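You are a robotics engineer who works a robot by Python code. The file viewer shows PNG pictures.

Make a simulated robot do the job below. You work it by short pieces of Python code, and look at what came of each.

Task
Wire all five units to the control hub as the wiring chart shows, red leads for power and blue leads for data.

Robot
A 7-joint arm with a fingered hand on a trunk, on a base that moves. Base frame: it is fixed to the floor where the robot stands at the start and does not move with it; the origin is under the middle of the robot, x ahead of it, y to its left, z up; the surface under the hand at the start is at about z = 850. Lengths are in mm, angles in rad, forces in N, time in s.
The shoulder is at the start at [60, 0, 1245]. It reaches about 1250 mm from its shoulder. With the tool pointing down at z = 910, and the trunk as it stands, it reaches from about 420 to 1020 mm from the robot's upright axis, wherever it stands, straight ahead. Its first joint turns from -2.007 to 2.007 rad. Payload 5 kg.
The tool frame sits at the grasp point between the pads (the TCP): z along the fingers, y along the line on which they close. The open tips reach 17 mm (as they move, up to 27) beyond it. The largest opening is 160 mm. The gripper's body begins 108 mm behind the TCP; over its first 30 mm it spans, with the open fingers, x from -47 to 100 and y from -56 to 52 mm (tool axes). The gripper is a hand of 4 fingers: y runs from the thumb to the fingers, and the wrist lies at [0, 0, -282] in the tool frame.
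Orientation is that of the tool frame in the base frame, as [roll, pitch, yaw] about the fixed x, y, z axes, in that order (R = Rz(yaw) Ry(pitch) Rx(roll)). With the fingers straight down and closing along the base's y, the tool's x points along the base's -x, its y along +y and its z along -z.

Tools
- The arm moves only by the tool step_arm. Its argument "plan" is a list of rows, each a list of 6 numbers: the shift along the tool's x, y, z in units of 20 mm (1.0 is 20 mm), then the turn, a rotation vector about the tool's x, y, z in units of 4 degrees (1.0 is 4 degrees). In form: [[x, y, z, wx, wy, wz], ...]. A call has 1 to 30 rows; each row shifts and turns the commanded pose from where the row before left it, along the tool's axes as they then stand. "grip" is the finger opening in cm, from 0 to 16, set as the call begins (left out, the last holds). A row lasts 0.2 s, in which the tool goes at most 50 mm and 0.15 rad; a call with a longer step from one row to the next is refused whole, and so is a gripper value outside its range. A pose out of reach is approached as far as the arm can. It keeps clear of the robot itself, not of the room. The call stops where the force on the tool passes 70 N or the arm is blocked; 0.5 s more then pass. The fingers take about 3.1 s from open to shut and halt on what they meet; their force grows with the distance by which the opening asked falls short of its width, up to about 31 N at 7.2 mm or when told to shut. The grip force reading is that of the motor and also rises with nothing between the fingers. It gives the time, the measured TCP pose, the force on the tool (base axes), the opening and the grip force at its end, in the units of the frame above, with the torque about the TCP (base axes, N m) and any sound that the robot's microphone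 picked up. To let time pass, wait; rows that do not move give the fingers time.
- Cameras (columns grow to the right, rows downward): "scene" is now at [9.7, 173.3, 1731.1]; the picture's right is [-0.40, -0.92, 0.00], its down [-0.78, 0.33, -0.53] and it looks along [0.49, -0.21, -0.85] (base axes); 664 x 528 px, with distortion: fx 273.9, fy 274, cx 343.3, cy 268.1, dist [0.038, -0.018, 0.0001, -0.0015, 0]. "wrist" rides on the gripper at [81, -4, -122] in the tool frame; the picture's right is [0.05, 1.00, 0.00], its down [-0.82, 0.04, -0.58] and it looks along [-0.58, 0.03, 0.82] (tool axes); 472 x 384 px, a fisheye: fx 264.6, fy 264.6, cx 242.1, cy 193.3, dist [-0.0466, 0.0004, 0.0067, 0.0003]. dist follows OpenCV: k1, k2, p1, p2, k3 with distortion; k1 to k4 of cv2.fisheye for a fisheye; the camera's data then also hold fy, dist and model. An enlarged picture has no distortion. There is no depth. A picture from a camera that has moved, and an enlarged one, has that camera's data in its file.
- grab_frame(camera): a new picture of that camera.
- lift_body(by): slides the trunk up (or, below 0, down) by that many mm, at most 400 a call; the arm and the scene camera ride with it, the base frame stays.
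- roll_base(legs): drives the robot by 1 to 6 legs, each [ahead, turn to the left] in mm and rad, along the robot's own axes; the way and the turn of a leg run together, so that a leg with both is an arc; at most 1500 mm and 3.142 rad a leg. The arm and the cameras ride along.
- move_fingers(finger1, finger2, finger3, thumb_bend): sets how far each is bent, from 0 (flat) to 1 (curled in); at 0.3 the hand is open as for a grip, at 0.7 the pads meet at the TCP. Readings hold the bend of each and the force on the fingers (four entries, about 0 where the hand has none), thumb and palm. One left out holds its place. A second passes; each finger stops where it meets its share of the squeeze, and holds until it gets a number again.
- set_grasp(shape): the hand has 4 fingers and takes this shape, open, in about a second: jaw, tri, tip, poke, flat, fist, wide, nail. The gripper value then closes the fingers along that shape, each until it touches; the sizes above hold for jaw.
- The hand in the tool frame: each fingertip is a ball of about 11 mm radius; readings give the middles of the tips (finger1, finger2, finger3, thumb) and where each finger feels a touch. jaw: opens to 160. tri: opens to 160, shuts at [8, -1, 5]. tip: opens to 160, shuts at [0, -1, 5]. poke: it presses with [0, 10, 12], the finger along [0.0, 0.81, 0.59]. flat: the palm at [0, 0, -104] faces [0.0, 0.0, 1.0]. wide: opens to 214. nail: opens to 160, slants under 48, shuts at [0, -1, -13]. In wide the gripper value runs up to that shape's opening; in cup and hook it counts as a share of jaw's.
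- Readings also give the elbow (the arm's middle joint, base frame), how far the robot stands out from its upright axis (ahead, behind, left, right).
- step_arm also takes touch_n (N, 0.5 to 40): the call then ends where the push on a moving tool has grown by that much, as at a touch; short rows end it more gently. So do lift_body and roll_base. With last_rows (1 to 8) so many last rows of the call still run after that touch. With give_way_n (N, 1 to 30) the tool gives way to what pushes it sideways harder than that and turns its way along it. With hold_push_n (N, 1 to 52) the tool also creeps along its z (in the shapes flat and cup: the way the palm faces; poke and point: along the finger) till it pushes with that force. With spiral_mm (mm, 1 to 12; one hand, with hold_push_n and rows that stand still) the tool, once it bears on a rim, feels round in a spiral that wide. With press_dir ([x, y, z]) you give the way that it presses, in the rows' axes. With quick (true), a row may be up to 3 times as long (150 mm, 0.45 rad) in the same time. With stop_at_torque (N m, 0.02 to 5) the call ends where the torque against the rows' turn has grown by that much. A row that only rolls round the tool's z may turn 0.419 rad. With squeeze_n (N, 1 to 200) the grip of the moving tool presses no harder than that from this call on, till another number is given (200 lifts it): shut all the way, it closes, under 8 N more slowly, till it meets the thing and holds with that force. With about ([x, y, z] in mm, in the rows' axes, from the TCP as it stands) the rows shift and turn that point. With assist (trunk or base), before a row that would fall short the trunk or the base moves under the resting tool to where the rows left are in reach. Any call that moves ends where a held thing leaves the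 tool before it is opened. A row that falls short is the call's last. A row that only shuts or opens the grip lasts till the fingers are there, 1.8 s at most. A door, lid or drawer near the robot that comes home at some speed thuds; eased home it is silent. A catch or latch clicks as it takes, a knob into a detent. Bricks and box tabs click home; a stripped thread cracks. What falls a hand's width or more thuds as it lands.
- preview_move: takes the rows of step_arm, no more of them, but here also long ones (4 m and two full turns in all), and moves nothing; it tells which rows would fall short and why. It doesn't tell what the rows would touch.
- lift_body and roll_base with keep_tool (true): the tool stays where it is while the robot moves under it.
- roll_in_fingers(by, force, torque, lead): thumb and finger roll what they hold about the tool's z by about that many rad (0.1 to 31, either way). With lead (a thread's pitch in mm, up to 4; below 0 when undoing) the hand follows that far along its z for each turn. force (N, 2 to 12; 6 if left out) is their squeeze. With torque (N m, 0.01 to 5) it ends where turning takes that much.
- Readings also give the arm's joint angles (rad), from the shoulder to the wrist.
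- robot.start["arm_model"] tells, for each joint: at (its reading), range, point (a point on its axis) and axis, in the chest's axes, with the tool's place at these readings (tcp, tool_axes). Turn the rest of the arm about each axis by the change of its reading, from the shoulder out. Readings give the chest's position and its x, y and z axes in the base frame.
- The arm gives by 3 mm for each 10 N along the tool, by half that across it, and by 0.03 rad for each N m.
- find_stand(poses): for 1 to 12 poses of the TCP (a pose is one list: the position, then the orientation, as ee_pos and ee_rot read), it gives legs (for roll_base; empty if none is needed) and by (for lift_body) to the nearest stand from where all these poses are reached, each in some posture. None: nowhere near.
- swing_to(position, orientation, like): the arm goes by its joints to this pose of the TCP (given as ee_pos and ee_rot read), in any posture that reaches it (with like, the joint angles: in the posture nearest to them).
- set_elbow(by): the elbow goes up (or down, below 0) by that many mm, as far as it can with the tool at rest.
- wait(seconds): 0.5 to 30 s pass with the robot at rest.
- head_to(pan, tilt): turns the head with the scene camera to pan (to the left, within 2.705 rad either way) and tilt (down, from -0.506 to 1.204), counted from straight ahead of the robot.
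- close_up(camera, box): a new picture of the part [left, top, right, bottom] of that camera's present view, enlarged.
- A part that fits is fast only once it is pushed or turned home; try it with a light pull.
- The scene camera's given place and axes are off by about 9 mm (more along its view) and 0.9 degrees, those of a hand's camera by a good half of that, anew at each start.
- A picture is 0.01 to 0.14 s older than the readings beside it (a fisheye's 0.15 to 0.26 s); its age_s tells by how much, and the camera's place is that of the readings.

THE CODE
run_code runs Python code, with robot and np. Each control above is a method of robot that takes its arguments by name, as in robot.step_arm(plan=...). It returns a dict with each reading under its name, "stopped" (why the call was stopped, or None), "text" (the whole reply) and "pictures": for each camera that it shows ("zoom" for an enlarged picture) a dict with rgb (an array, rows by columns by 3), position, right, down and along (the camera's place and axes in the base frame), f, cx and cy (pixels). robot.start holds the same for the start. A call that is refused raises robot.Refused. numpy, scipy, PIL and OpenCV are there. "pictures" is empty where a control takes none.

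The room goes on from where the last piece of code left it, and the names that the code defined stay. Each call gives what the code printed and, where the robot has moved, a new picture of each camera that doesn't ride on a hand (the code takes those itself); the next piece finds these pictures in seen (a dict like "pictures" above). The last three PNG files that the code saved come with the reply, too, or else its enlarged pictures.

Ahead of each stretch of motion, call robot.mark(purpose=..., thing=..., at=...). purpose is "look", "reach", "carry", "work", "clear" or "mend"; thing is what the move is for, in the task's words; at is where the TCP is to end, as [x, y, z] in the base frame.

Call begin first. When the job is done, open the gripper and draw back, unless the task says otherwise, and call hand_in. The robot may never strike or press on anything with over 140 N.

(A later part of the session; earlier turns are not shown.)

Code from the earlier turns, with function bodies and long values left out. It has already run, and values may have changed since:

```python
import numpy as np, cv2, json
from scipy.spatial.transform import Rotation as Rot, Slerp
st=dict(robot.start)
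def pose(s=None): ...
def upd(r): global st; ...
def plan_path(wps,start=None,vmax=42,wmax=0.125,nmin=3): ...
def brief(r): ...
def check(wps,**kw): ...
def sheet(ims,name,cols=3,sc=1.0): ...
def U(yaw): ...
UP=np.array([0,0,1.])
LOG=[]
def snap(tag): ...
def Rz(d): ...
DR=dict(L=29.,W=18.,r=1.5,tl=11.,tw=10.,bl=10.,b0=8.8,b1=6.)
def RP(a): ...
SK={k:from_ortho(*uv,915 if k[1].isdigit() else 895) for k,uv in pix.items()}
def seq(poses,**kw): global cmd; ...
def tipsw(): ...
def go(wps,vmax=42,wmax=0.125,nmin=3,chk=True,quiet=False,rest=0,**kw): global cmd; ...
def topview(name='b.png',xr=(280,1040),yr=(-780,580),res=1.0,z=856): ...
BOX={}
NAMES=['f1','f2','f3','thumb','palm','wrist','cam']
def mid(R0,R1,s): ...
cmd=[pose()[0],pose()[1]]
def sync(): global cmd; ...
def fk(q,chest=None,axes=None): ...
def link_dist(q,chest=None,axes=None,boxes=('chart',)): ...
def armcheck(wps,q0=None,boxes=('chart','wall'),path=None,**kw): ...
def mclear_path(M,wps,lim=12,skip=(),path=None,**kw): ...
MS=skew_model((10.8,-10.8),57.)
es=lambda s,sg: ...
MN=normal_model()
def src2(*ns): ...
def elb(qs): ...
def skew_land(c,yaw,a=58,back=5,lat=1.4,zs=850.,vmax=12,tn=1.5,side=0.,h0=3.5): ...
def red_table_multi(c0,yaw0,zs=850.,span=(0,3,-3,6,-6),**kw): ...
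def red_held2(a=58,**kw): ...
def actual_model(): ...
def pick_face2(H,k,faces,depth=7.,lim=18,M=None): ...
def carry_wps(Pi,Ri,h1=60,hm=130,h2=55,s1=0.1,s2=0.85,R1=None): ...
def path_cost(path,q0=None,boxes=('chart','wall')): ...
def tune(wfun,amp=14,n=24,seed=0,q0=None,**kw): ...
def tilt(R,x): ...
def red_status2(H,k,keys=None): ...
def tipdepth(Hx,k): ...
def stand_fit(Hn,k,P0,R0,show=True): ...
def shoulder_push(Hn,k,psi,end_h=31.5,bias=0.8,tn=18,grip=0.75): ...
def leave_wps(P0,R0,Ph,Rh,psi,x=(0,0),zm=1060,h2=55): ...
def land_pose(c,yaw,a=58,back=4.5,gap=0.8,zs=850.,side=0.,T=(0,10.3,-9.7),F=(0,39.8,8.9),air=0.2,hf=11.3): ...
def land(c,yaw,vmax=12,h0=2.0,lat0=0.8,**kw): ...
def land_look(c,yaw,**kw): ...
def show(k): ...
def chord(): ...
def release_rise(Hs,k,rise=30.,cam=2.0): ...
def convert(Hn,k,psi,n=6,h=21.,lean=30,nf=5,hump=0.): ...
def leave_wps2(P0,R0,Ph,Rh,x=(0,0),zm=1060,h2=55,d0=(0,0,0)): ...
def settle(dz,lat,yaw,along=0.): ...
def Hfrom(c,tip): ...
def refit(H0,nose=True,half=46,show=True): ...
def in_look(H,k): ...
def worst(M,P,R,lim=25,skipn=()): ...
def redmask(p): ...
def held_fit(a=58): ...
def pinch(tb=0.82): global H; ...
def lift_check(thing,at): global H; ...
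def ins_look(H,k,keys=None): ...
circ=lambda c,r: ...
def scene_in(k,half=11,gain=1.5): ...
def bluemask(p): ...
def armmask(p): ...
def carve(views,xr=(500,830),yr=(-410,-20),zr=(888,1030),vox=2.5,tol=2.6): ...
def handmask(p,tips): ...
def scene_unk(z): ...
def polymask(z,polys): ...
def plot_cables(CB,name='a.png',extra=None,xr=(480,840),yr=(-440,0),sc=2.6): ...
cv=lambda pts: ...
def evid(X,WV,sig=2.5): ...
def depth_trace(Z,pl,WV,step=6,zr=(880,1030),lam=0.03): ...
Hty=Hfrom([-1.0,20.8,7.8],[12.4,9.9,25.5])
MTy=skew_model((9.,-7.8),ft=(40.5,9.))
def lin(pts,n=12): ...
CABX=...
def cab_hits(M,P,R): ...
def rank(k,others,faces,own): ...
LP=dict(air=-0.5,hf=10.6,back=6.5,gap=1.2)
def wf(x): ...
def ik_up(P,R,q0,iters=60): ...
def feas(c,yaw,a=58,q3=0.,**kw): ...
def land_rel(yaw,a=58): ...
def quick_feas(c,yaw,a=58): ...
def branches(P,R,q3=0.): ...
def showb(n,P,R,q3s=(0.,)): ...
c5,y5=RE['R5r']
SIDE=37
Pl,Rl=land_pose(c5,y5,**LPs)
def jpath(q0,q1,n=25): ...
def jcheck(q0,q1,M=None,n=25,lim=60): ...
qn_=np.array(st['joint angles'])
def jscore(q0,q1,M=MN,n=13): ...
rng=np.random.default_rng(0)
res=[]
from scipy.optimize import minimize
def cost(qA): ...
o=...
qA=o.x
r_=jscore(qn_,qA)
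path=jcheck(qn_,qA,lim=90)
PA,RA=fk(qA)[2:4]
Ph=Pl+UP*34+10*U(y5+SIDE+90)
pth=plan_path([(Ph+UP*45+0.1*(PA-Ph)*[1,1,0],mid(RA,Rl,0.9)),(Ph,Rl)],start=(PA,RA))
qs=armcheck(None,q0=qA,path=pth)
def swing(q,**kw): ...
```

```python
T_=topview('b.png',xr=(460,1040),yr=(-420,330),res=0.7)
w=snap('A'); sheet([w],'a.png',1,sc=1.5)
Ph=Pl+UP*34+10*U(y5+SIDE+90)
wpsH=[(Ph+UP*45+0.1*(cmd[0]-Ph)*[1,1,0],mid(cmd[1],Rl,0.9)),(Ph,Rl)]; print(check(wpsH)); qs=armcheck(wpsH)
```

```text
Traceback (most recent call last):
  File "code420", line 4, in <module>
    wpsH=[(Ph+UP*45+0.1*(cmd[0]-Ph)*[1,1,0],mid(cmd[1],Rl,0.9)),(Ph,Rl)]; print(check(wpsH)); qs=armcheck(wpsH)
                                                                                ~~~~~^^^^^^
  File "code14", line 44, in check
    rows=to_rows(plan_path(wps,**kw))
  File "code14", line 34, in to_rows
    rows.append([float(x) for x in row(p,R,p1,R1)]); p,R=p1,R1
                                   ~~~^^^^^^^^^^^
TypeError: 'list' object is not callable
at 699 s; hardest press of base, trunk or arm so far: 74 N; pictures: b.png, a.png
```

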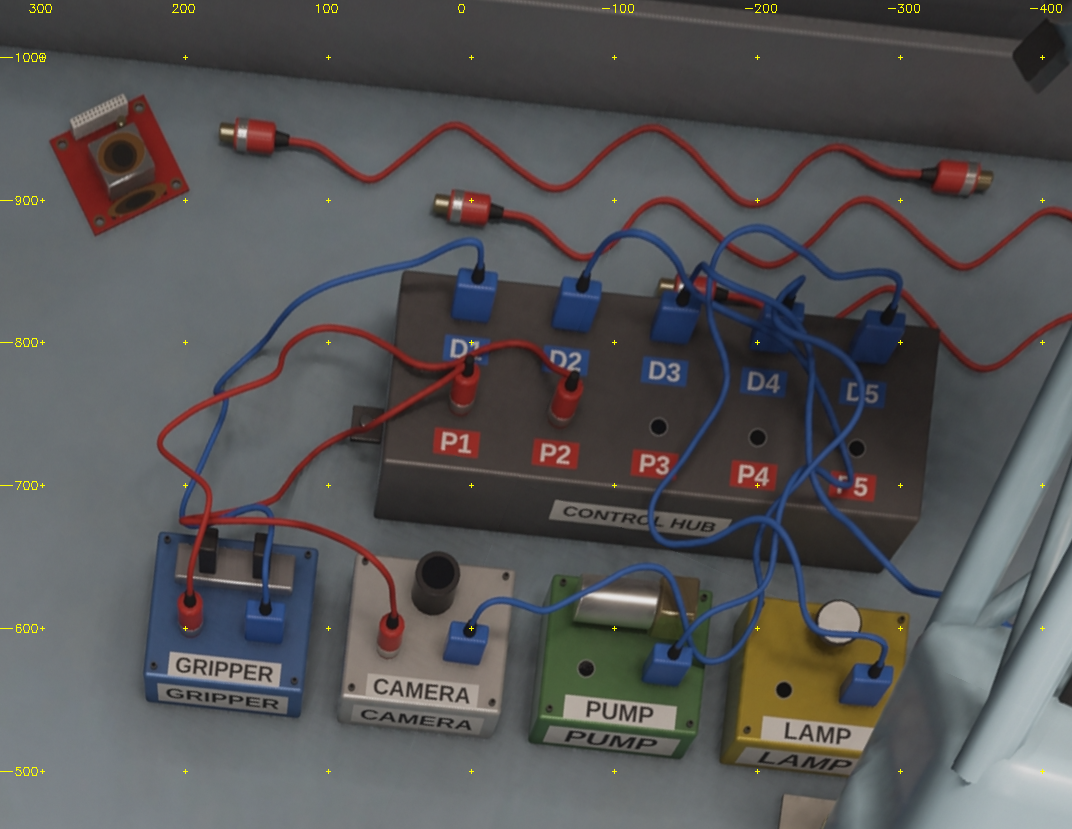

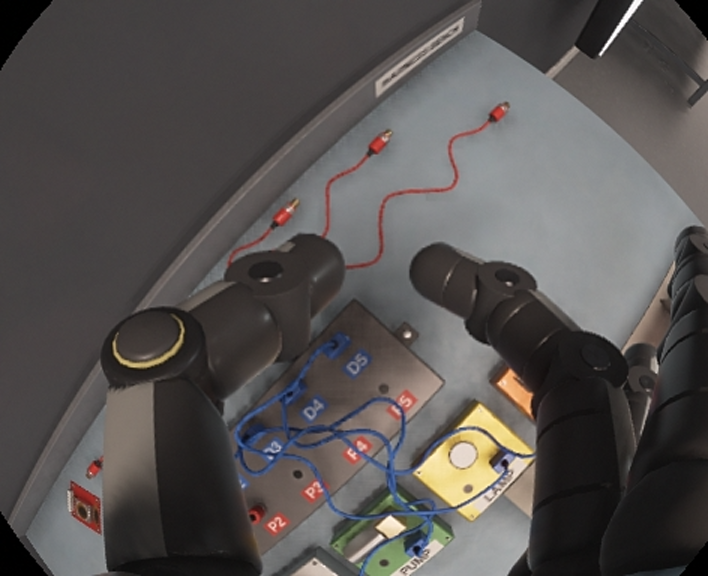

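```python
import linecache,re,ast
defs={}
for i in range(1,425):
    L=linecache.getlines('code%d'%i)
    if not L: continue
    s=''.join(L)
    try: tr=ast.parse(s)
    except Exception: continue
    for n in tr.body:
        if isinstance(n,ast.FunctionDef): defs[n.name]=(i,ast.get_source_segment(s,n))
bad=[k for k in defs if not callable(globals().get(k))]; print(len(defs),[(k,defs[k][0]) for k in bad])
print(defs.get('row'))
```

```text
250 [('row', 8), ('RT', 96)]
(8, 'def row(p0,R0,p1,R1):\n    return list(R0.T@(np.array(p1)-p0)/20)+list(np.degrees(Rot.from_matrix(R0.T@R1).as_rotvec())/4)')
at 699 s; hardest press of base, trunk or arm so far: 74 N; pictures: none, as the robot has not moved
```

```python
exec(defs['row'][1])
t_=check(wpsH); print(t_); qs=armcheck(wpsH)
assert t_.startswith('every row')
r=upd(robot.move_fingers(finger1=0,finger3=0,thumb_bend=0.82,finger2=0.465)); brief(r)
r=go(wpsH,vmax=42,rest=1)
w=snap('hover R5r'); c5b,y5b,Hq=red_table_multi(c5,y5); sheet([w,Hq['im']],'a.png',2)
print(tipsw().round(1))
```

```text
every row is in reach
arm axis distances {'wdrum/wall': (115, '13/13')} end q [ 0.41  1.63 -0.14  0.75  1.78 -0.86  0.38] elbow [ 513. -203. 1322.]
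t 700.7 stop None pos [720.8, -296.0, 1179.4] F [0.02, -0.18, 0.12] T [0.03, -0.02, 0.0] q [0.234, 0.602, -0.047, 2.119, 0.955, -0.457, 1.274]
   bend [0.0, 0.46, 0.0, 0.81] ff [0.0, 0.1, 0.0, 0.0, 0.1, 0.0] tips [-0.1, 58.1, 5.8] [0.0, 9.6, -10.6] err [ 0.2 -0.2  0. ] [-0.04  0.07 -0.08]
   >> hardest press of base, trunk or arm so far: 74 N
   >> stops so far: 1
t 703.9 stop None pos [811.9, -629.3, 889.9] F [-0.2, -1.0, 0.5] T [0.0, 0.03, -0.02] q [0.414, 1.627, -0.133, 0.756, 1.766, -0.869, 0.389]
   bend [0.0, 0.46, 0.0, 0.81] ff [0.0, 0.1, 0.0, 0.0, 0.1, 0.0] tips [-0.2, 58.5, 7.0] [0.0, 9.6, -10.6] err [-1.98 -1.55  0.8 ] [-0.31 -0.01 -0.25]
   >> joints allow a turn about the tool's z of: [2.618, -3.316]
   >> hardest press of base, trunk or arm so far: 74 N
   >> stops so far: 1
[(80, [773.8, -637.1, 858.5], np.float64(-97.3)), (80, [773.8, -637.1, 858.5], np.float64(-97.3)), (80, [773.7, -637.1, 858.4], np.float64(-97.3)), (80, [773.7, -637.1, 858.4], np.float64(-97.3))]
[[ 698.4 -642.7  953.6]
 [ 755.4 -641.9  900.7]
 [ 682.9 -616.2  901.8]
 [ 802.8 -621.   897.2]]
at 704 s; hardest press of base, trunk or arm so far: 74 N; pictures: scene, a.png
```

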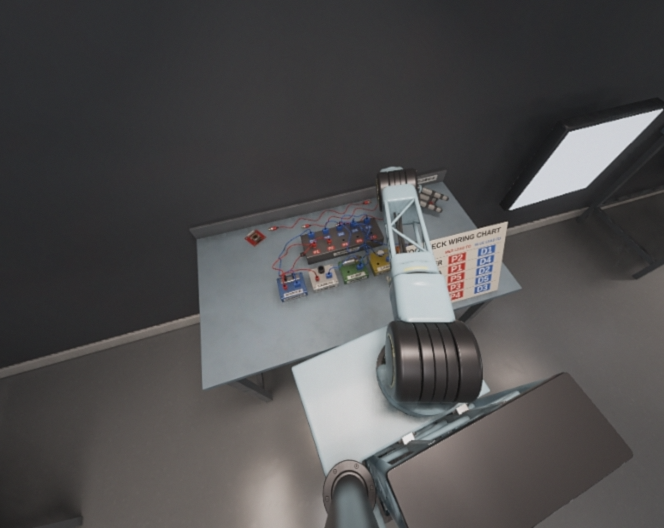

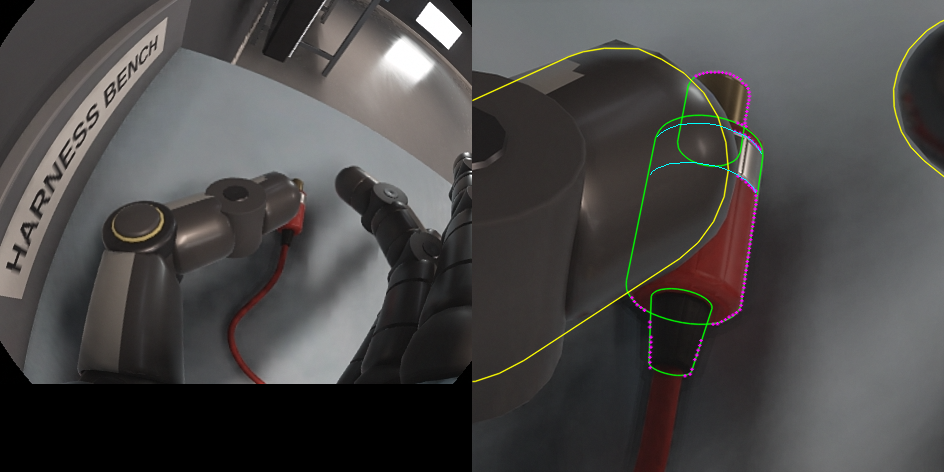

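```python
print(DR)
LPs=dict(LP,back=0.5,gap=0.5,side=SIDE)
r=land(c5b,y5b,h0=1.6,**LPs)
c5c,y5c=land_look(c5b,y5b)
```

```text
{'L': 28.0, 'W': 16.75, 'r': 1.5, 'tl': 10.7, 'tw': 9.8, 'bl': 10.0, 'b0': 8.8, 'b1': 6.0}
clearance {'f2/table': 1.5, 'f3/table': 6.5, 'thumb/table': 0.6}
t 705.3 stop None pos [806.6, -631.7, 856.6] F [0.1, -1.1, -1.1] T [-0.01, 0.02, 0.01] q [0.429, 1.696, -0.117, 0.672, 1.768, -0.878, 0.365]
   bend [0.0, 0.46, 0.0, 0.81] ff [0.1, 0.0, 0.0, 0.1, 0.0, 0.0] tips [-0.2, 58.5, 7.0] [0.0, 9.6, -10.6] err [-2.06 -1.9   0.71] [-0.2   0.32 -0.43]
   >> joints allow a turn about the tool's z of: [2.618, -3.316]
   >> hardest press of base, trunk or arm so far: 74 N
   >> stops so far: 1
t 705.9 stop None pos [805.1, -631.1, 855.9] F [-0.5, 0.0, 1.2] T [0.02, 0.04, 0.04] q [0.429, 1.698, -0.119, 0.675, 1.766, -0.876, 0.368]
   bend [0.0, 0.46, 0.0, 0.81] ff [0.1, 0.0, 0.0, 0.0, 0.3, 0.1] tips [-0.2, 58.5, 7.0] [0.0, 9.6, -10.6] err [-3.   -1.58  1.57] [-0.07  0.33 -0.45]
   >> joints allow a turn about the tool's z of: [2.618, -3.316]
   >> hardest press of base, trunk or arm so far: 74 N
   >> stops so far: 1
nail over table 0.4 closed finger z 11.6 tips z [70.2 17.  18.7 13.3]
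red: c [-4.23 32.43  4.43] tip [ 6.24 37.92 26.12] axis [0.42 0.22 0.88] med 0.55 [62, 33, 21] [24, 24] ring 
   lying at [ 772.65 -636.66  858.29] yaw -96.7 pitch -0.1
1 along 9.8 lat -23.1 up 8.7
3 along -16.5 lat 21.7 up 5.0
at 706 s; hardest press of base, trunk or arm so far: 74 N; pictures: scene, a.png
```

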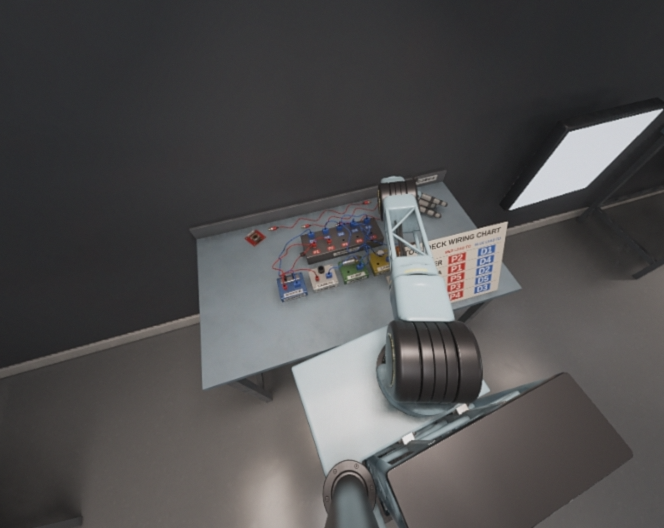

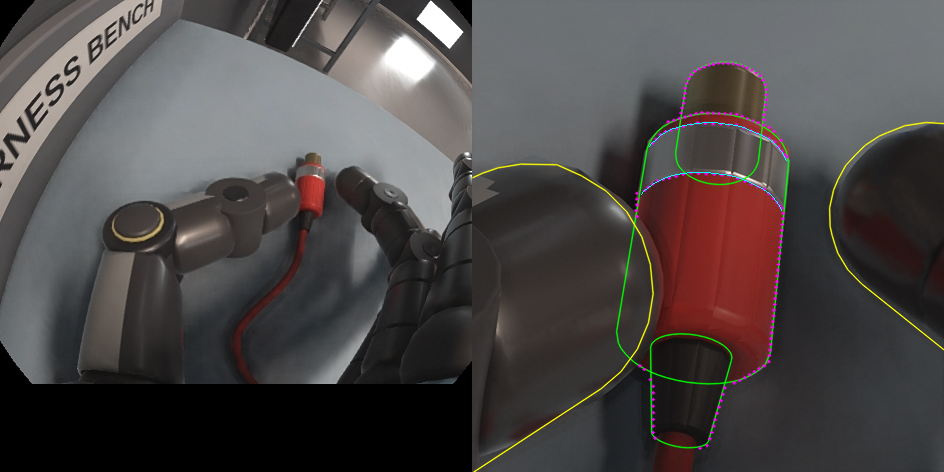

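```python
r=upd(robot.move_fingers(finger2=0.66)); brief(r); print('tips z',(tipsw()[:,2]-850).round(1))
w=snap('closed1'); H=held_fit(); sheet([w,H['im']],'a.png',2)
```

```text
t 707.2 stop None pos [805.1, -631.3, 857.5] F [-0.93, 0.65, 3.67] T [-0.01, 0.08, -0.03] q [0.429, 1.695, -0.119, 0.677, 1.766, -0.88, 0.367]
   bend [0.0, 0.55, 0.0, 0.8] ff [0.0, 2.6, 0.0, 0.0, 6.4, 0.0] tips [-1.1, 40.4, 9.2] [-0.8, 7.9, -6.9] err [-3.   -1.78  3.17] [-0.32  0.42 -0.5 ]
   >> touch: [-, [-1.3, 31.5, 7.7], -, [-7.3, 8.9, 2.5]]
   >> hardest press of base, trunk or arm so far: 74 N
   >> stops so far: 1
tips z [72.  12.4 20.5 12. ]
inl 93 c [-4.03 23.05  2.76] tip [ 8.66 18.79 23.52] a 58.2 side 12.6
contact (off-centre deg, axial deg, dist) [(10.3, 1.1, 9.0), (57.7, 22.5, 11.5)] forces 2.6 6.4 span 36.3 opening 108.8
   offset d 3.6 back -0.0
at 708 s; hardest press of base, trunk or arm so far: 74 N; pictures: scene, a.png
```

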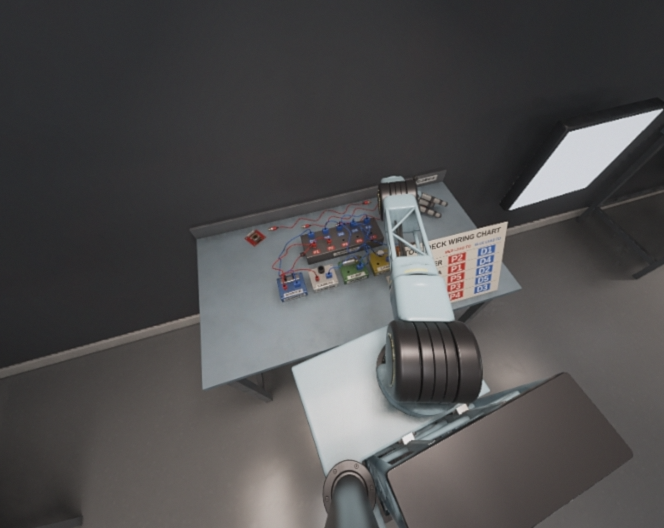

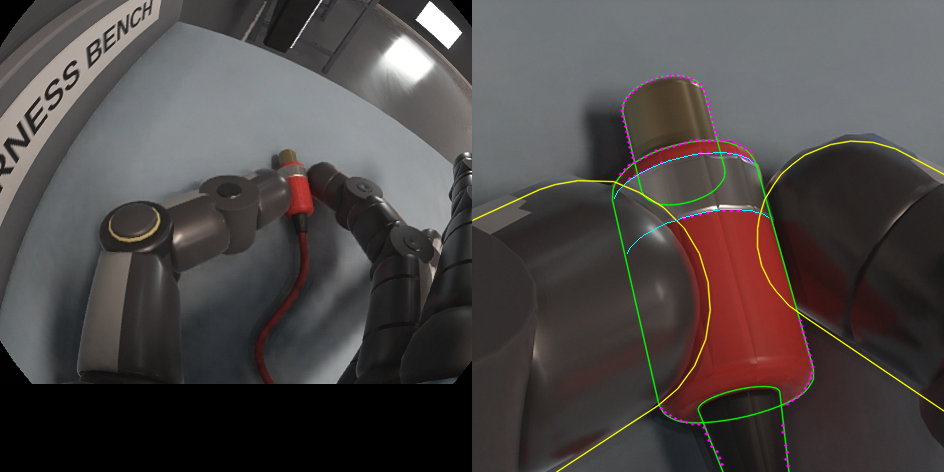

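```python
P,R=pose(); cw=P+R@H['c']; ax=R@H['R'][:,0]; yw=np.degrees(np.arctan2(ax[1],ax[0])); print(cw,yw)
r=upd(robot.move_fingers(finger2=0.49)); brief(r)
c5d,y5d=land_look(cw,yw)
```

```text
[ 781.77 -634.41  858.57] -73.29935215301614
t 708.7 stop None pos [804.7, -632.2, 857.0] F [0.58, -0.35, 2.87] T [0.03, 0.02, 0.01] q [0.429, 1.696, -0.119, 0.675, 1.766, -0.876, 0.368]
   bend [0.0, 0.49, 0.0, 0.8] ff [0.1, 0.1, 0.0, 0.1, 3.0, 0.1] tips [0.1, 51.5, 8.5] [0.4, 9.1, -10.0] err [-3.4  -2.68  2.67] [-0.2   0.21 -0.34]
   >> touch: [-, -, -, [-8.3, 4.6, 0.2]]
   >> hardest press of base, trunk or arm so far: 74 N
   >> stops so far: 1
red: c [-5.99 24.56  5.44] tip [ 6.01 21.92 26.87] axis [ 0.49 -0.11  0.87] med 0.74 [4, 12, 11] [5, 4] ring 
   lying at [ 779.35 -637.01  855.43] yaw -77.4 pitch -1.4
1 along 3.0 lat -25.6 up 10.4
3 along -8.4 lat 19.2 up 8.9
at 709 s; hardest press of base, trunk or arm so far: 74 N; pictures: scene, a.png
```

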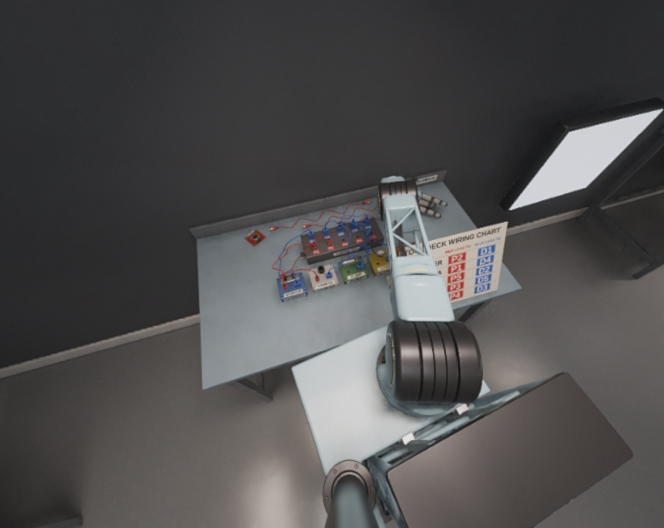

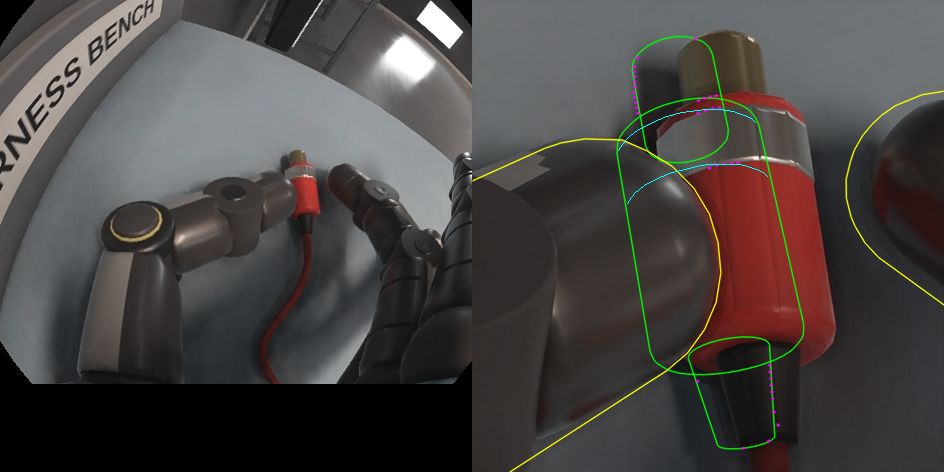

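```python
c5d,y5d,Hq=red_table_multi(np.array([779,-636,858.4]),-80,span=(0,-2,-4,2)); sheet([Hq['im']],'a.png',1)
for i in (1,3): d=tipsw()[i]-c5d; print(i,'along %.1f lat %.1f up %.1f'%(d@U(y5d),d@U(y5d+90),d[2]))
P,R=pose(); hy=np.degrees(np.arctan2(*(R@MS['Q']@RP(58))[:2,0][::-1])); print('hand yaw',hy)
```

```text
[(127, [776.8, -636.3, 859.1], np.float64(-81.4)), (127, [776.8, -636.3, 859.1], np.float64(-81.4)), (127, [776.8, -636.3, 859.1], np.float64(-81.4)), (126, [776.8, -636.3, 859.1], np.float64(-81.4))]
1 along 5.9 lat -22.9 up 6.7
3 along -8.7 lat 21.0 up 5.2
hand yaw -60.50220252056956
at 709 s; hardest press of base, trunk or arm so far: 74 N; pictures: a.png
```

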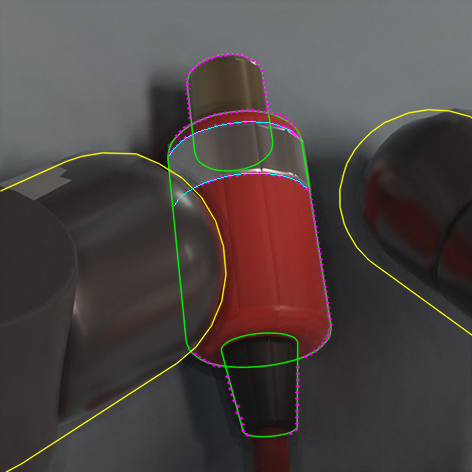

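```python
p0,R0=cmd[0].copy(),cmd[1]; d=-7.0*U(y5d)+0.3*U(y5d+90)
r=seq([(p0+2.5*UP+0.8*U(y5d+90),R0),(p0+3*UP+0.6*d+0.8*U(y5d+90),R0),(p0+1.8*UP+d,R0),(p0+d+0.1*UP,R0)]); print('tips z',(tipsw()[:,2]-850).round(1))
c5e,y5e,Hq=red_table_multi(c5d,y5d,span=(0,-2,2)); sheet([snap('re'),Hq['im']],'a.png',2)
for i in (1,3): d=tipsw()[i]-c5e; print(i,'along %.1f lat %.1f up %.1f'%(d@U(y5e),d@U(y5e+90),d[2]))
```

```text
t 709.8 stop None pos [804.5, -624.9, 856.0] F [-0.2, -0.2, 2.3] T [0.0, 0.01, -0.02] q [0.421, 1.684, -0.12, 0.705, 1.759, -0.876, 0.391]
   bend [0.0, 0.49, 0.0, 0.8] ff [0.0, 0.0, 0.0, 0.1, 2.1, 0.1] tips [0.7, 52.5, 7.1] [0.0, 9.2, -9.4] err [-2.85 -2.35  1.57] [-0.2   0.21 -0.34]
   >> touch: [-, -, -, [-7.7, 2.4, -0.2]]
   >> joints allow a turn about the tool's z of: [2.618, -3.316]
   >> hardest press of base, trunk or arm so far: 74 N
   >> stops so far: 1
tips z [70.1 16.2 18.5 12.7]
[(128, [777.8, -635.4, 857.5], np.float64(-81.9)), (126, [777.8, -635.5, 857.4], np.float64(-81.8)), (126, [777.8, -635.5, 857.4], np.float64(-81.8)), (126, [777.8, -635.4, 857.4], np.float64(-81.8))]
1 along -1.4 lat -23.8 up 8.7
3 along -15.0 lat 20.3 up 5.2
at 710 s; hardest press of base, trunk or arm so far: 74 N; pictures: scene, a.png
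```

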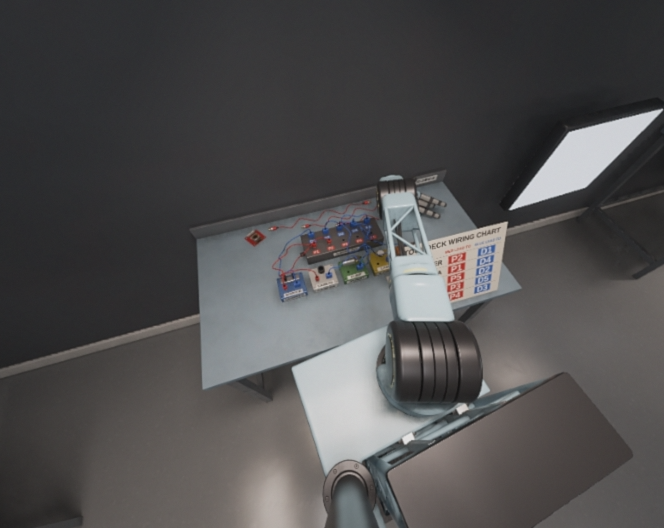

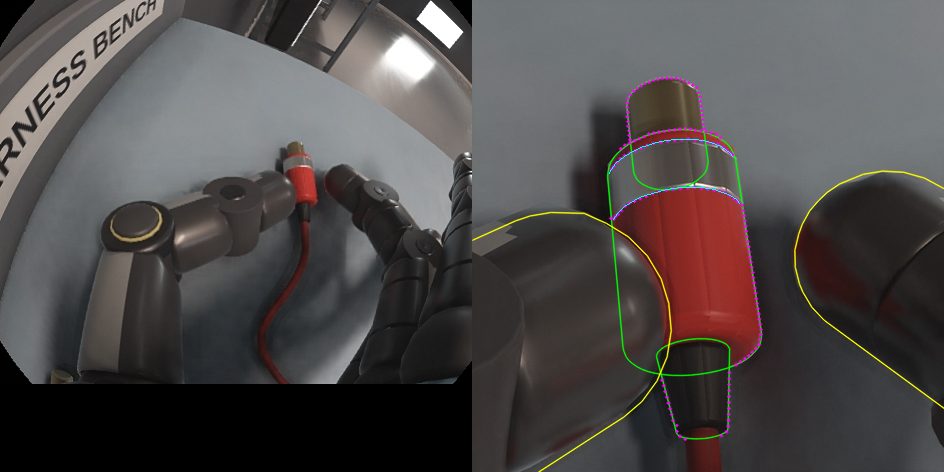

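```python
def loose_clear(M,P,R,lim=30):
    pts=M['pt']@R.T+P; out={}
    for n,(c,h,Rb) in BOX.items():
        if not n.startswith('loose'): continue
        q=np.abs((pts-c)@Rb)-h; d=np.linalg.norm(np.maximum(q,0),axis=1)+np.minimum(q.max(1),0)-M['rad']
        if d.min()<lim: out[n]=(round(float(d.min()),1),NAMES[M['ks'][d.argmin()]])
    return out
print(loose_clear(MS,*pose(),lim=80))
ok=pinch()
```

```text
{'looseR4r': (17.6, 'palm'), 'looseR5r': (-7.0, 'f2')}
t 710.7 stop None pos [802.8, -624.7, 856.0] F [0.03, 0.02, 3.0] T [-0.04, 0.1, -0.02] q [0.421, 1.684, -0.12, 0.705, 1.759, -0.88, 0.389]
   bend [0.0, 0.55, 0.0, 0.8] ff [0.1, 4.4, 0.0, 0.1, 2.8, 0.0] tips [-0.7, 38.8, 9.3] [-0.2, 8.1, -9.6] err [-4.55 -2.15  1.57] [-0.27  0.45 -0.44]
   >> touch: [-, [-1.0, 30.7, 7.9], -, [-1.4, 17.4, -5.0]]
   >> hardest press of base, trunk or arm so far: 74 N
   >> stops so far: 1
tips z [70.6 10.8 19.  12.4]
t 711.6 stop None pos [804.9, -623.2, 857.3] F [-0.15, 1.16, 4.1] T [-0.04, 0.13, -0.04] q [0.421, 1.684, -0.12, 0.703, 1.761, -0.88, 0.387]
   bend [0.0, 0.54, 0.0, 0.78] ff [0.0, 5.3, 0.0, 0.0, 7.0, 0.0] tips [0.2, 39.6, 9.5] [0.3, 9.8, -7.2] err [-2.45 -0.65  2.87] [-0.27  0.45 -0.44]
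   >> touch: [-, [-2.1, 32.3, 8.7], -, [-2.1, 19.0, -2.6]]
   >> hardest press of base, trunk or arm so far: 74 N
   >> stops so far: 1
tips z [71.9 12.9 20.3 13.4]
inl 93 c [ 0.44 23.52 10.11] tip [13.42 16.56 29.94] a 58.1 side 6.0
contact (off-centre deg, axial deg, dist) [(27.0, 1.5, 7.7), (9.5, -0.9, 10.6)] forces 5.3 7.0 span 34.2 opening 105.4
   offset d 4.3 back 7.6
chord 16.6
at 712 s; hardest press of base, trunk or arm so far: 74 N; pictures: scene, a.png
```

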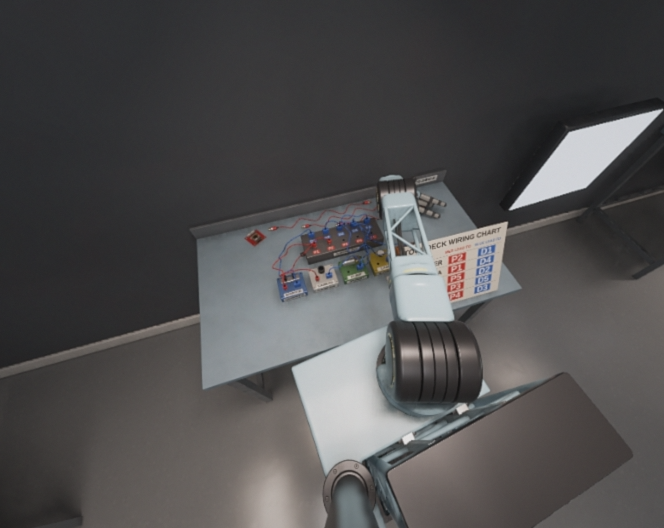

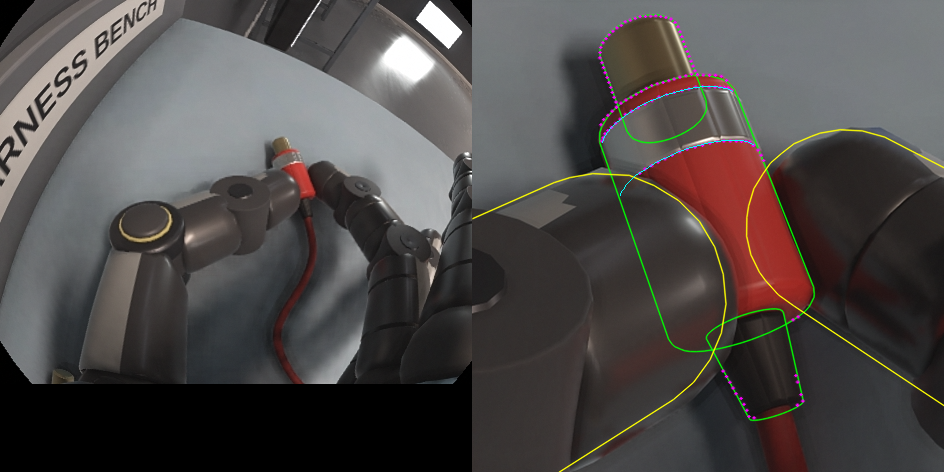

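```python
lift_check('red lead for the heater, to the heater power socket',SK['Hp']+[0,0,20])
def hold_pose(H,boot_w,yaw,pitch):
    # plug axis at this yaw, pitched down; the boot's end at boot_w
    Rp=Rz(yaw)@Rot.from_rotvec([0,np.radians(pitch),0]).as_matrix(); P,R=pose(); Rw0=R@H['R']; y0=np.degrees(np.arctan2(Rw0[1,0],Rw0[0,0]))
    Rt=Rp@Rz(y0).T@R; return np.array(boot_w,float)-Rt@(H['c']-24*H['R'][:,0]),Rt
for b in ([720,-760,1100],[730,-800,1050],[700,-820,1100],[740,-740,1200],[700,-780,1180],[760,-680,1280]):
    for yw,pt in ((-60,0),(-50,15),(-45,30),(-35,45)):
        P_,R_=hold_pose(H,b,yw,pt); bb=branches(P_,R_,-0.1)
        print(b,yw,pt,'chord %.0f'%np.linalg.norm(np.array(b)-[808,-409,858]),None if bb is None else (bb[1].round(2),min(link_dist(bb[1],boxes=('chart','wall')).values())),worst(MTy,P_,R_,lim=100))
```

```text
t 712.9 stop None pos [803.6, -624.9, 866.1] F [0.7, -0.6, -0.2] T [0.01, -0.01, -0.01] q [0.419, 1.658, -0.122, 0.742, 1.754, -0.873, 0.401]
   bend [0.0, 0.55, 0.0, 0.81] ff [0.1, 3.1, 0.0, 0.0, 3.1, 0.0] tips [0.0, 38.2, 10.0] [-0.2, 7.3, -8.3] err [-3.75 -2.35  0.67] [-0.1   0.27 -0.34]
   >> touch: [-, [-1.4, 30.0, 7.4], -, [-3.2, 16.7, -2.4]]
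   >> joints allow a turn about the tool's z of: [2.618, -3.316]
   >> hardest press of base, trunk or arm so far: 74 N
   >> stops so far: 1
inl 101 c [-0.52 20.32 11.43] tip [12.55 11.28 30.34] a 58.1 side 0.7
contact (off-centre deg, axial deg, dist) [(14.5, 1.8, 8.7), (13.8, -2.6, 11.5)] forces 3.1 3.1 span 35.9 opening 107.2
   offset d 5.9 back 8.8
chord 16.2
[720, -760, 1100] -60 0 chord 435 (array([ 0.6 ,  1.27, -0.1 ,  1.02,  1.67, -0.73,  0.25]), 169) (100, None)
[720, -760, 1100] -50 15 chord 435 (array([ 0.64,  1.21, -0.1 ,  1.03,  2.02, -0.58, -0.29]), 195) (100, None)
[720, -760, 1100] -45 30 chord 435 (array([ 0.66,  1.26, -0.1 ,  0.84,  2.49, -0.72, -0.93]), 180) (97.0, 'cam/wall')
[720, -760, 1100] -35 45 chord 435 (array([ 0.69,  1.35, -0.1 ,  0.6 ,  2.73, -0.97, -1.42]), 149) (76.9, 'cam/wall')
[730, -800, 1050] -60 0 chord 443 (array([ 0.64,  1.43, -0.1 ,  0.77,  1.75, -0.72,  0.13]), 160) (100, None)
[730, -800, 1050] -50 15 chord 443 (array([ 0.67,  1.37, -0.1 ,  0.79,  2.12, -0.59, -0.43]), 188) (100, None)
[730, -800, 1050] -45 30 chord 443 (array([ 0.7 ,  1.47, -0.1 ,  0.51,  2.57, -0.81, -1.06]), 159) (82.8, 'cam/wall')
[730, -800, 1050] -35 45 chord 443 None (62.6, 'cam/wall')
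[700, -820, 1100] -60 0 chord 489 (array([ 0.67,  1.32, -0.1 ,  0.9 ,  1.71, -0.69,  0.15]), 187) (100, None)
[700, -820, 1100] -50 15 chord 489 (array([ 0.71,  1.27, -0.1 ,  0.9 ,  2.11, -0.56, -0.45]), 216) (100, None)
[700, -820, 1100] -45 30 chord 489 (array([ 0.73,  1.34, -0.1 ,  0.66,  2.57, -0.77, -1.08]), 186) (100, None)
[700, -820, 1100] -35 45 chord 489 None (90.3, 'cam/wall')
[740, -740, 1200] -60 0 chord 481 (array([ 0.56,  1.13, -0.1 ,  1.06,  1.78, -0.77,  0.12]), 157) (100, None)
[740, -740, 1200] -50 15 chord 481 (array([ 0.6 ,  1.09, -0.1 ,  1.05,  2.14, -0.65, -0.44]), 185) (100, None)
[740, -740, 1200] -45 30 chord 481 (array([ 0.63,  1.15, -0.1 ,  0.85,  2.55, -0.82, -1.  ]), 159) (79.3, 'cam/wall')
[740, -740, 1200] -35 45 chord 481 (array([ 0.66,  1.25, -0.1 ,  0.59,  2.75, -1.08, -1.45]), 130) (59.1, 'cam/wall')
[700, -780, 1180] -60 0 chord 503 (array([ 0.63,  1.14, -0.1 ,  1.09,  1.7 , -0.71,  0.17]), 190) (100, None)
[700, -780, 1180] -50 15 chord 503 (array([ 0.67,  1.1 , -0.1 ,  1.07,  2.1 , -0.58, -0.42]), 219) (100, None)
[700, -780, 1180] -45 30 chord 503 (array([ 0.69,  1.15, -0.1 ,  0.88,  2.54, -0.76, -1.03]), 193) (100, None)
[700, -780, 1180] -35 45 chord 503 (array([ 0.71,  1.25, -0.1 ,  0.64,  2.75, -1.01, -1.49]), 164) (94.6, 'cam/wall')
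[760, -680, 1280] -60 0 chord 504 (array([ 0.49,  1.  , -0.1 ,  1.15,  1.85, -0.83,  0.06]), 146) (88.6, 'palm/wall')
[760, -680, 1280] -50 15 chord 504 (array([ 0.53,  0.96, -0.1 ,  1.12,  2.19, -0.73, -0.46]), 173) (88.4, 'cam/wall')
[760, -680, 1280] -45 30 chord 504 (array([ 0.56,  1.02, -0.1 ,  0.93,  2.55, -0.9 , -0.98]), 146) (65.9, 'cam/wall')
[760, -680, 1280] -35 45 chord 504 (array([ 0.59,  1.1 , -0.1 ,  0.72,  2.74, -1.13, -1.41]), 119) (45.7, 'cam/wall')
at 713 s; hardest press of base, trunk or arm so far: 74 N; pictures: scene, a.png
```

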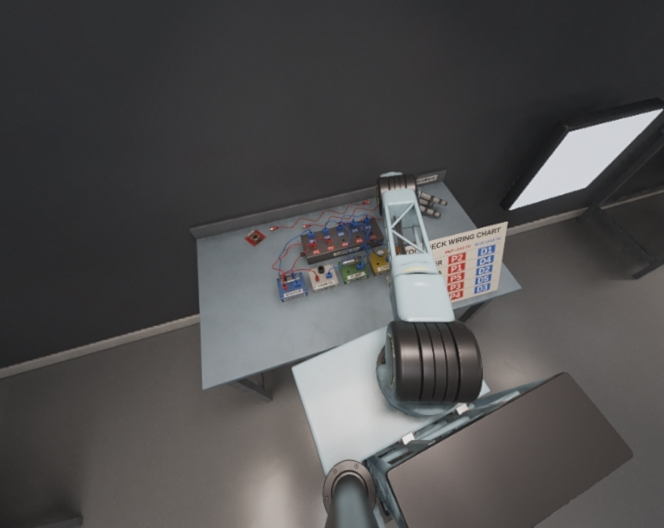

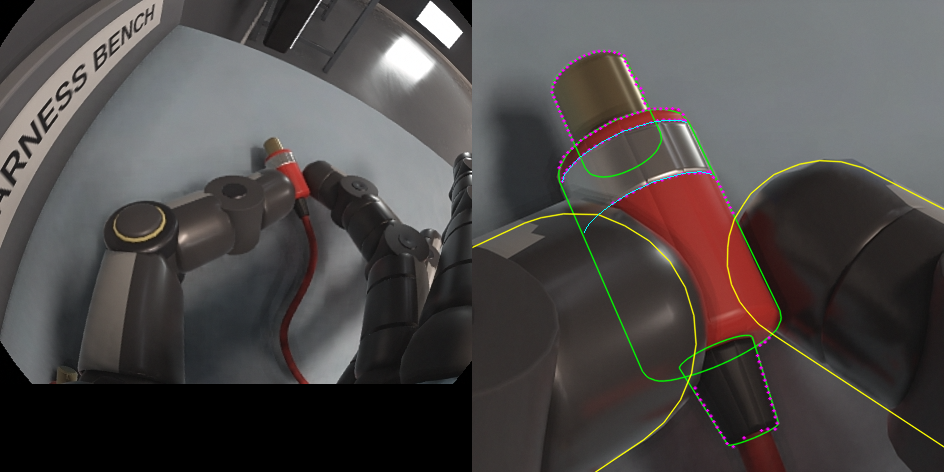

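```python
for i,l in enumerate(LOG):
    if i>len(LOG)-95 and (l['tag'] in ('lifted','closed') or l['tag'].startswith('ins ') or l['tag'].startswith('in ')):
        t=l['tips']; print(i,l['tag'],t[1].round(1),t[3].round(1),'span %.1f'%np.linalg.norm(t[1]-t[3]),l['pose'][0].round())
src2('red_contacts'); print({k:np.round(v,1) for k,v in Hty.items() if k in('c','tip')})
r=upd(robot.wait(seconds=0.5)) if False else None
```

```text
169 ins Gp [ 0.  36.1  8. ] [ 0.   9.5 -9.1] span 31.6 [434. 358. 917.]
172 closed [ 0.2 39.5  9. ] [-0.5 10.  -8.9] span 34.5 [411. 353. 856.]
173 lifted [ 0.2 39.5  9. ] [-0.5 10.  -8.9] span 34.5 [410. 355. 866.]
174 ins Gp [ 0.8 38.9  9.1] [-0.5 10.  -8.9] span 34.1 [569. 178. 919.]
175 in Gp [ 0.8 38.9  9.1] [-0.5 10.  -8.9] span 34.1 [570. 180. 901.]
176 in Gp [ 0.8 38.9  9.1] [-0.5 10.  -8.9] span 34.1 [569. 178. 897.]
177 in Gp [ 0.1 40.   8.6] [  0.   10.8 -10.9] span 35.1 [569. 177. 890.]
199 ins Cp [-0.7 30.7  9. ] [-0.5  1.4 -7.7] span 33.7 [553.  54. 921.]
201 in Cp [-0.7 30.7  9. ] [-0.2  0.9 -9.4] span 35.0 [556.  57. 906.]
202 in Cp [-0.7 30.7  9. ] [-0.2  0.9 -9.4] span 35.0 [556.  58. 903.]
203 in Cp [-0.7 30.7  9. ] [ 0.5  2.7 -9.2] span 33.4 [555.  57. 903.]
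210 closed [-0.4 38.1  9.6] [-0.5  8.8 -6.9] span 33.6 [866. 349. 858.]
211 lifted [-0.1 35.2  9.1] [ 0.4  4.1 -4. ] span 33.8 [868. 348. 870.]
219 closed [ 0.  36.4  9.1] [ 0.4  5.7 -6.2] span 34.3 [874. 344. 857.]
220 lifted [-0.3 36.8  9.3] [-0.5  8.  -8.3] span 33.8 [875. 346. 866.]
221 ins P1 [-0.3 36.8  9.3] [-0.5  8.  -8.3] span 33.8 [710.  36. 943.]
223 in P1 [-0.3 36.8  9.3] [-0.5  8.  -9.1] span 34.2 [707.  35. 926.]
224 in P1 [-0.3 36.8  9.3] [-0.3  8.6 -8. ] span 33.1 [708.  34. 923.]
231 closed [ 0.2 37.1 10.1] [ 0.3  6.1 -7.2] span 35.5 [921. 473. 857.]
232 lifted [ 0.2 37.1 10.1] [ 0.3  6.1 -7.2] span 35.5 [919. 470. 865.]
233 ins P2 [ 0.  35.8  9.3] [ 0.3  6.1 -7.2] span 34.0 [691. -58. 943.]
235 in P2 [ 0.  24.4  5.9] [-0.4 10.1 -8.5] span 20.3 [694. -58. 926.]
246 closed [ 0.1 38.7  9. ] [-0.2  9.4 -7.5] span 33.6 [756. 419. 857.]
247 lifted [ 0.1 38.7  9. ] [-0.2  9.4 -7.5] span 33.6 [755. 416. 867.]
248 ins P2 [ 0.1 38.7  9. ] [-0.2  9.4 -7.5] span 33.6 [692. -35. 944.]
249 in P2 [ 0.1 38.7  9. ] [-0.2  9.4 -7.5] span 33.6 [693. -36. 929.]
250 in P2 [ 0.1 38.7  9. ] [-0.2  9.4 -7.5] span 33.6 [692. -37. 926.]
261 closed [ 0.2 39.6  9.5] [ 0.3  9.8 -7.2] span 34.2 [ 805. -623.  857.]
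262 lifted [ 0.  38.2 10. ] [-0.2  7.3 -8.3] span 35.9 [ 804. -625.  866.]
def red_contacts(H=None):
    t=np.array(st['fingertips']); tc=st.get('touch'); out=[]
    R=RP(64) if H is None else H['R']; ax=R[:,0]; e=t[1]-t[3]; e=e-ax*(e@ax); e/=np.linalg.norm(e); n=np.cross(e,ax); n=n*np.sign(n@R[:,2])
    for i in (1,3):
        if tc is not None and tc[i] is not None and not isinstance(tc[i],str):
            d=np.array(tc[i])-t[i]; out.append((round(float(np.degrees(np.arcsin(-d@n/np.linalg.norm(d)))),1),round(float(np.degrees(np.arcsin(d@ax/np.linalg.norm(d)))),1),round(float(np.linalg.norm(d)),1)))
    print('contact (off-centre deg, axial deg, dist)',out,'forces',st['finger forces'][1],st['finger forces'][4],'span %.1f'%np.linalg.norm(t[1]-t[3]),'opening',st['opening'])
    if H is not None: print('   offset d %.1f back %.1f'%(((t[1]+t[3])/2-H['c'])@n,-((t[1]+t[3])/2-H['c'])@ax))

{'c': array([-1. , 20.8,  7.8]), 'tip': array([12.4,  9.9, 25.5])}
at 713 s; hardest press of base, trunk or arm so far: 74 N; pictures: none, as the robot has not moved
```

```python
r=upd(robot.move_fingers(finger2=0.66)); brief(r)
w=snap('lifted'); H=refit(H); chord(); sheet([w,H['im']],'a.png',2)
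```

```text
t 713.9 stop None pos [803.8, -624.8, 866.1] F [-0.27, -0.14, -0.15] T [-0.04, -0.01, 0.01] q [0.419, 1.658, -0.122, 0.74, 1.754, -0.873, 0.401]
   bend [0.0, 0.58, 0.0, 0.75] ff [0.0, 6.6, 0.0, 0.1, 6.2, 0.0] tips [0.3, 34.2, 9.4] [0.0, 4.6, -9.9] err [-3.55 -2.25  0.67] [-0.1   0.27 -0.34]
   >> touch: [-, [-2.1, 26.4, 6.3], -, [-0.8, 11.0, 0.6]]
   >> hardest press of base, trunk or arm so far: 74 N
   >> stops so far: 1
inl 103 c [-0.73 16.3  10.2 ] tip [12.62  6.21 28.37] a 57.3 side -2.2
contact (off-centre deg, axial deg, dist) [(19.1, -2.6, 8.7), (17.1, 22.3, 12.3)] forces 6.6 6.2 span 35.3 opening 110.1
   offset d 6.4 back 8.5
chord 16.2
at 714 s; hardest press of base, trunk or arm so far: 74 N; pictures: scene, a.png
```

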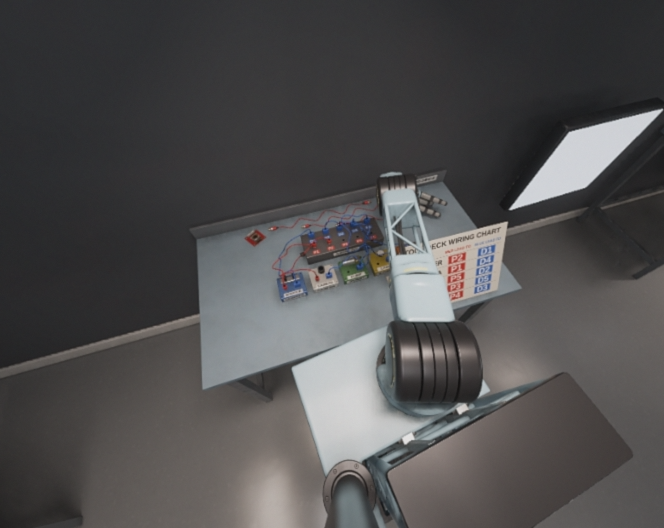

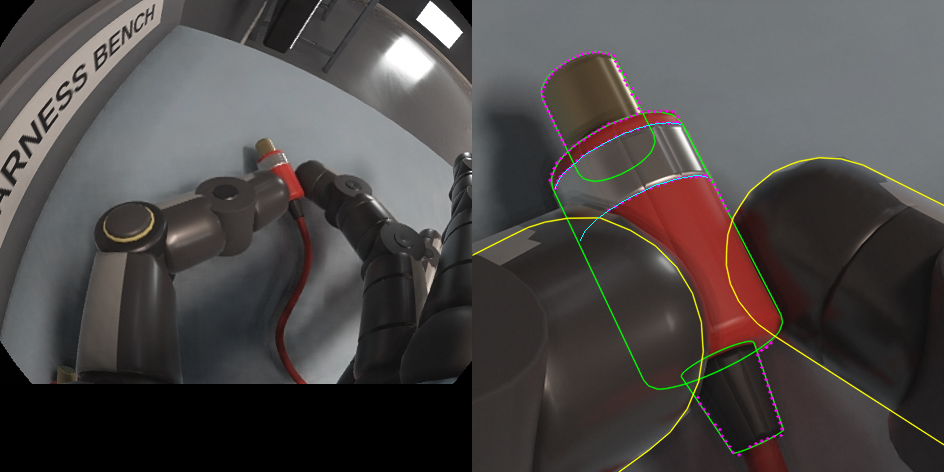

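```python
P,R=pose(); b0=P+R@(H['c']-24*H['R'][:,0]); print(b0)
wpsD=[hold_pose(H,[765,-640,900],-60,0),hold_pose(H,[745,-730,1000],-58,3),hold_pose(H,[715,-775,1110],-55,8)]
print(check(wpsD,vmax=24,wmax=0.1)); qs=armcheck(wpsD,vmax=24,wmax=0.1); print(np.array(qs)[::3].round(2)); print(mclear_path(MTy,wpsD,lim=40,vmax=24,wmax=0.1))
r=go(wpsD,vmax=24,wmax=0.1,rest=1)
T_=topview('b.png',xr=(560,1000),yr=(-620,60),res=0.7)
w=snap('drag'); H=refit(H); sheet([w,H['im']],'a.png',2)
```

```text
[ 775.1  -614.89  864.51]
every row is in reach
arm axis distances {'wdrum/wall': (121, '1/15')} end q [ 0.66  1.25 -0.03  0.97  1.83 -0.71 -0.06] elbow [ 443. -301. 1511.]
[[ 0.42  1.65 -0.12  0.75  1.75 -0.87  0.4 ]
 [ 0.47  1.56 -0.12  0.81  1.76 -0.85  0.35]
 [ 0.52  1.49 -0.11  0.84  1.77 -0.8   0.26]
 [ 0.58  1.4  -0.09  0.88  1.78 -0.75  0.15]
 [ 0.64  1.29 -0.05  0.95  1.81 -0.72  0.01]]
{'f2/table': (16.9, '1/15'), 'f3/table': (24.5, '1/15'), 'thumb/table': (16.5, '1/15'), 'palm/table': (29.2, '1/15')}
t 717.3 stop None pos [739.4, -784.1, 1110.6] F [0.3, -0.8, 0.0] T [-0.03, -0.01, 0.05] q [0.658, 1.244, -0.047, 0.977, 1.84, -0.707, -0.051]
   bend [0.0, 0.58, 0.0, 0.76] ff [0.0, 6.3, 0.1, 0.1, 6.1, 0.0] tips [-0.3, 32.4, 9.3] [0.2, 6.3, -10.0] err [-4.81 -0.83  2.3 ] [-0.04  0.09 -0.3 ]
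   >> touch: [-, [-2.1, 26.2, 6.1], -, [-0.9, 11.3, -0.9]]
   >> joints allow a turn about the tool's z of: [3.491, -2.967]
   >> hardest press of base, trunk or arm so far: 74 N
   >> stops so far: 1
inl 111 c [-0.93 16.17  9.72] tip [12.92  5.27 27.03] a 55.8 side -4.8
contact (off-centre deg, axial deg, dist) [(17.8, -4.1, 7.2), (18.0, 19.9, 10.4)] forces 6.3 6.1 span 32.5 opening 109.4
   offset d 6.3 back 8.0
at 718 s; hardest press of base, trunk or arm so far: 74 N; pictures: scene, b.png, a.png
```

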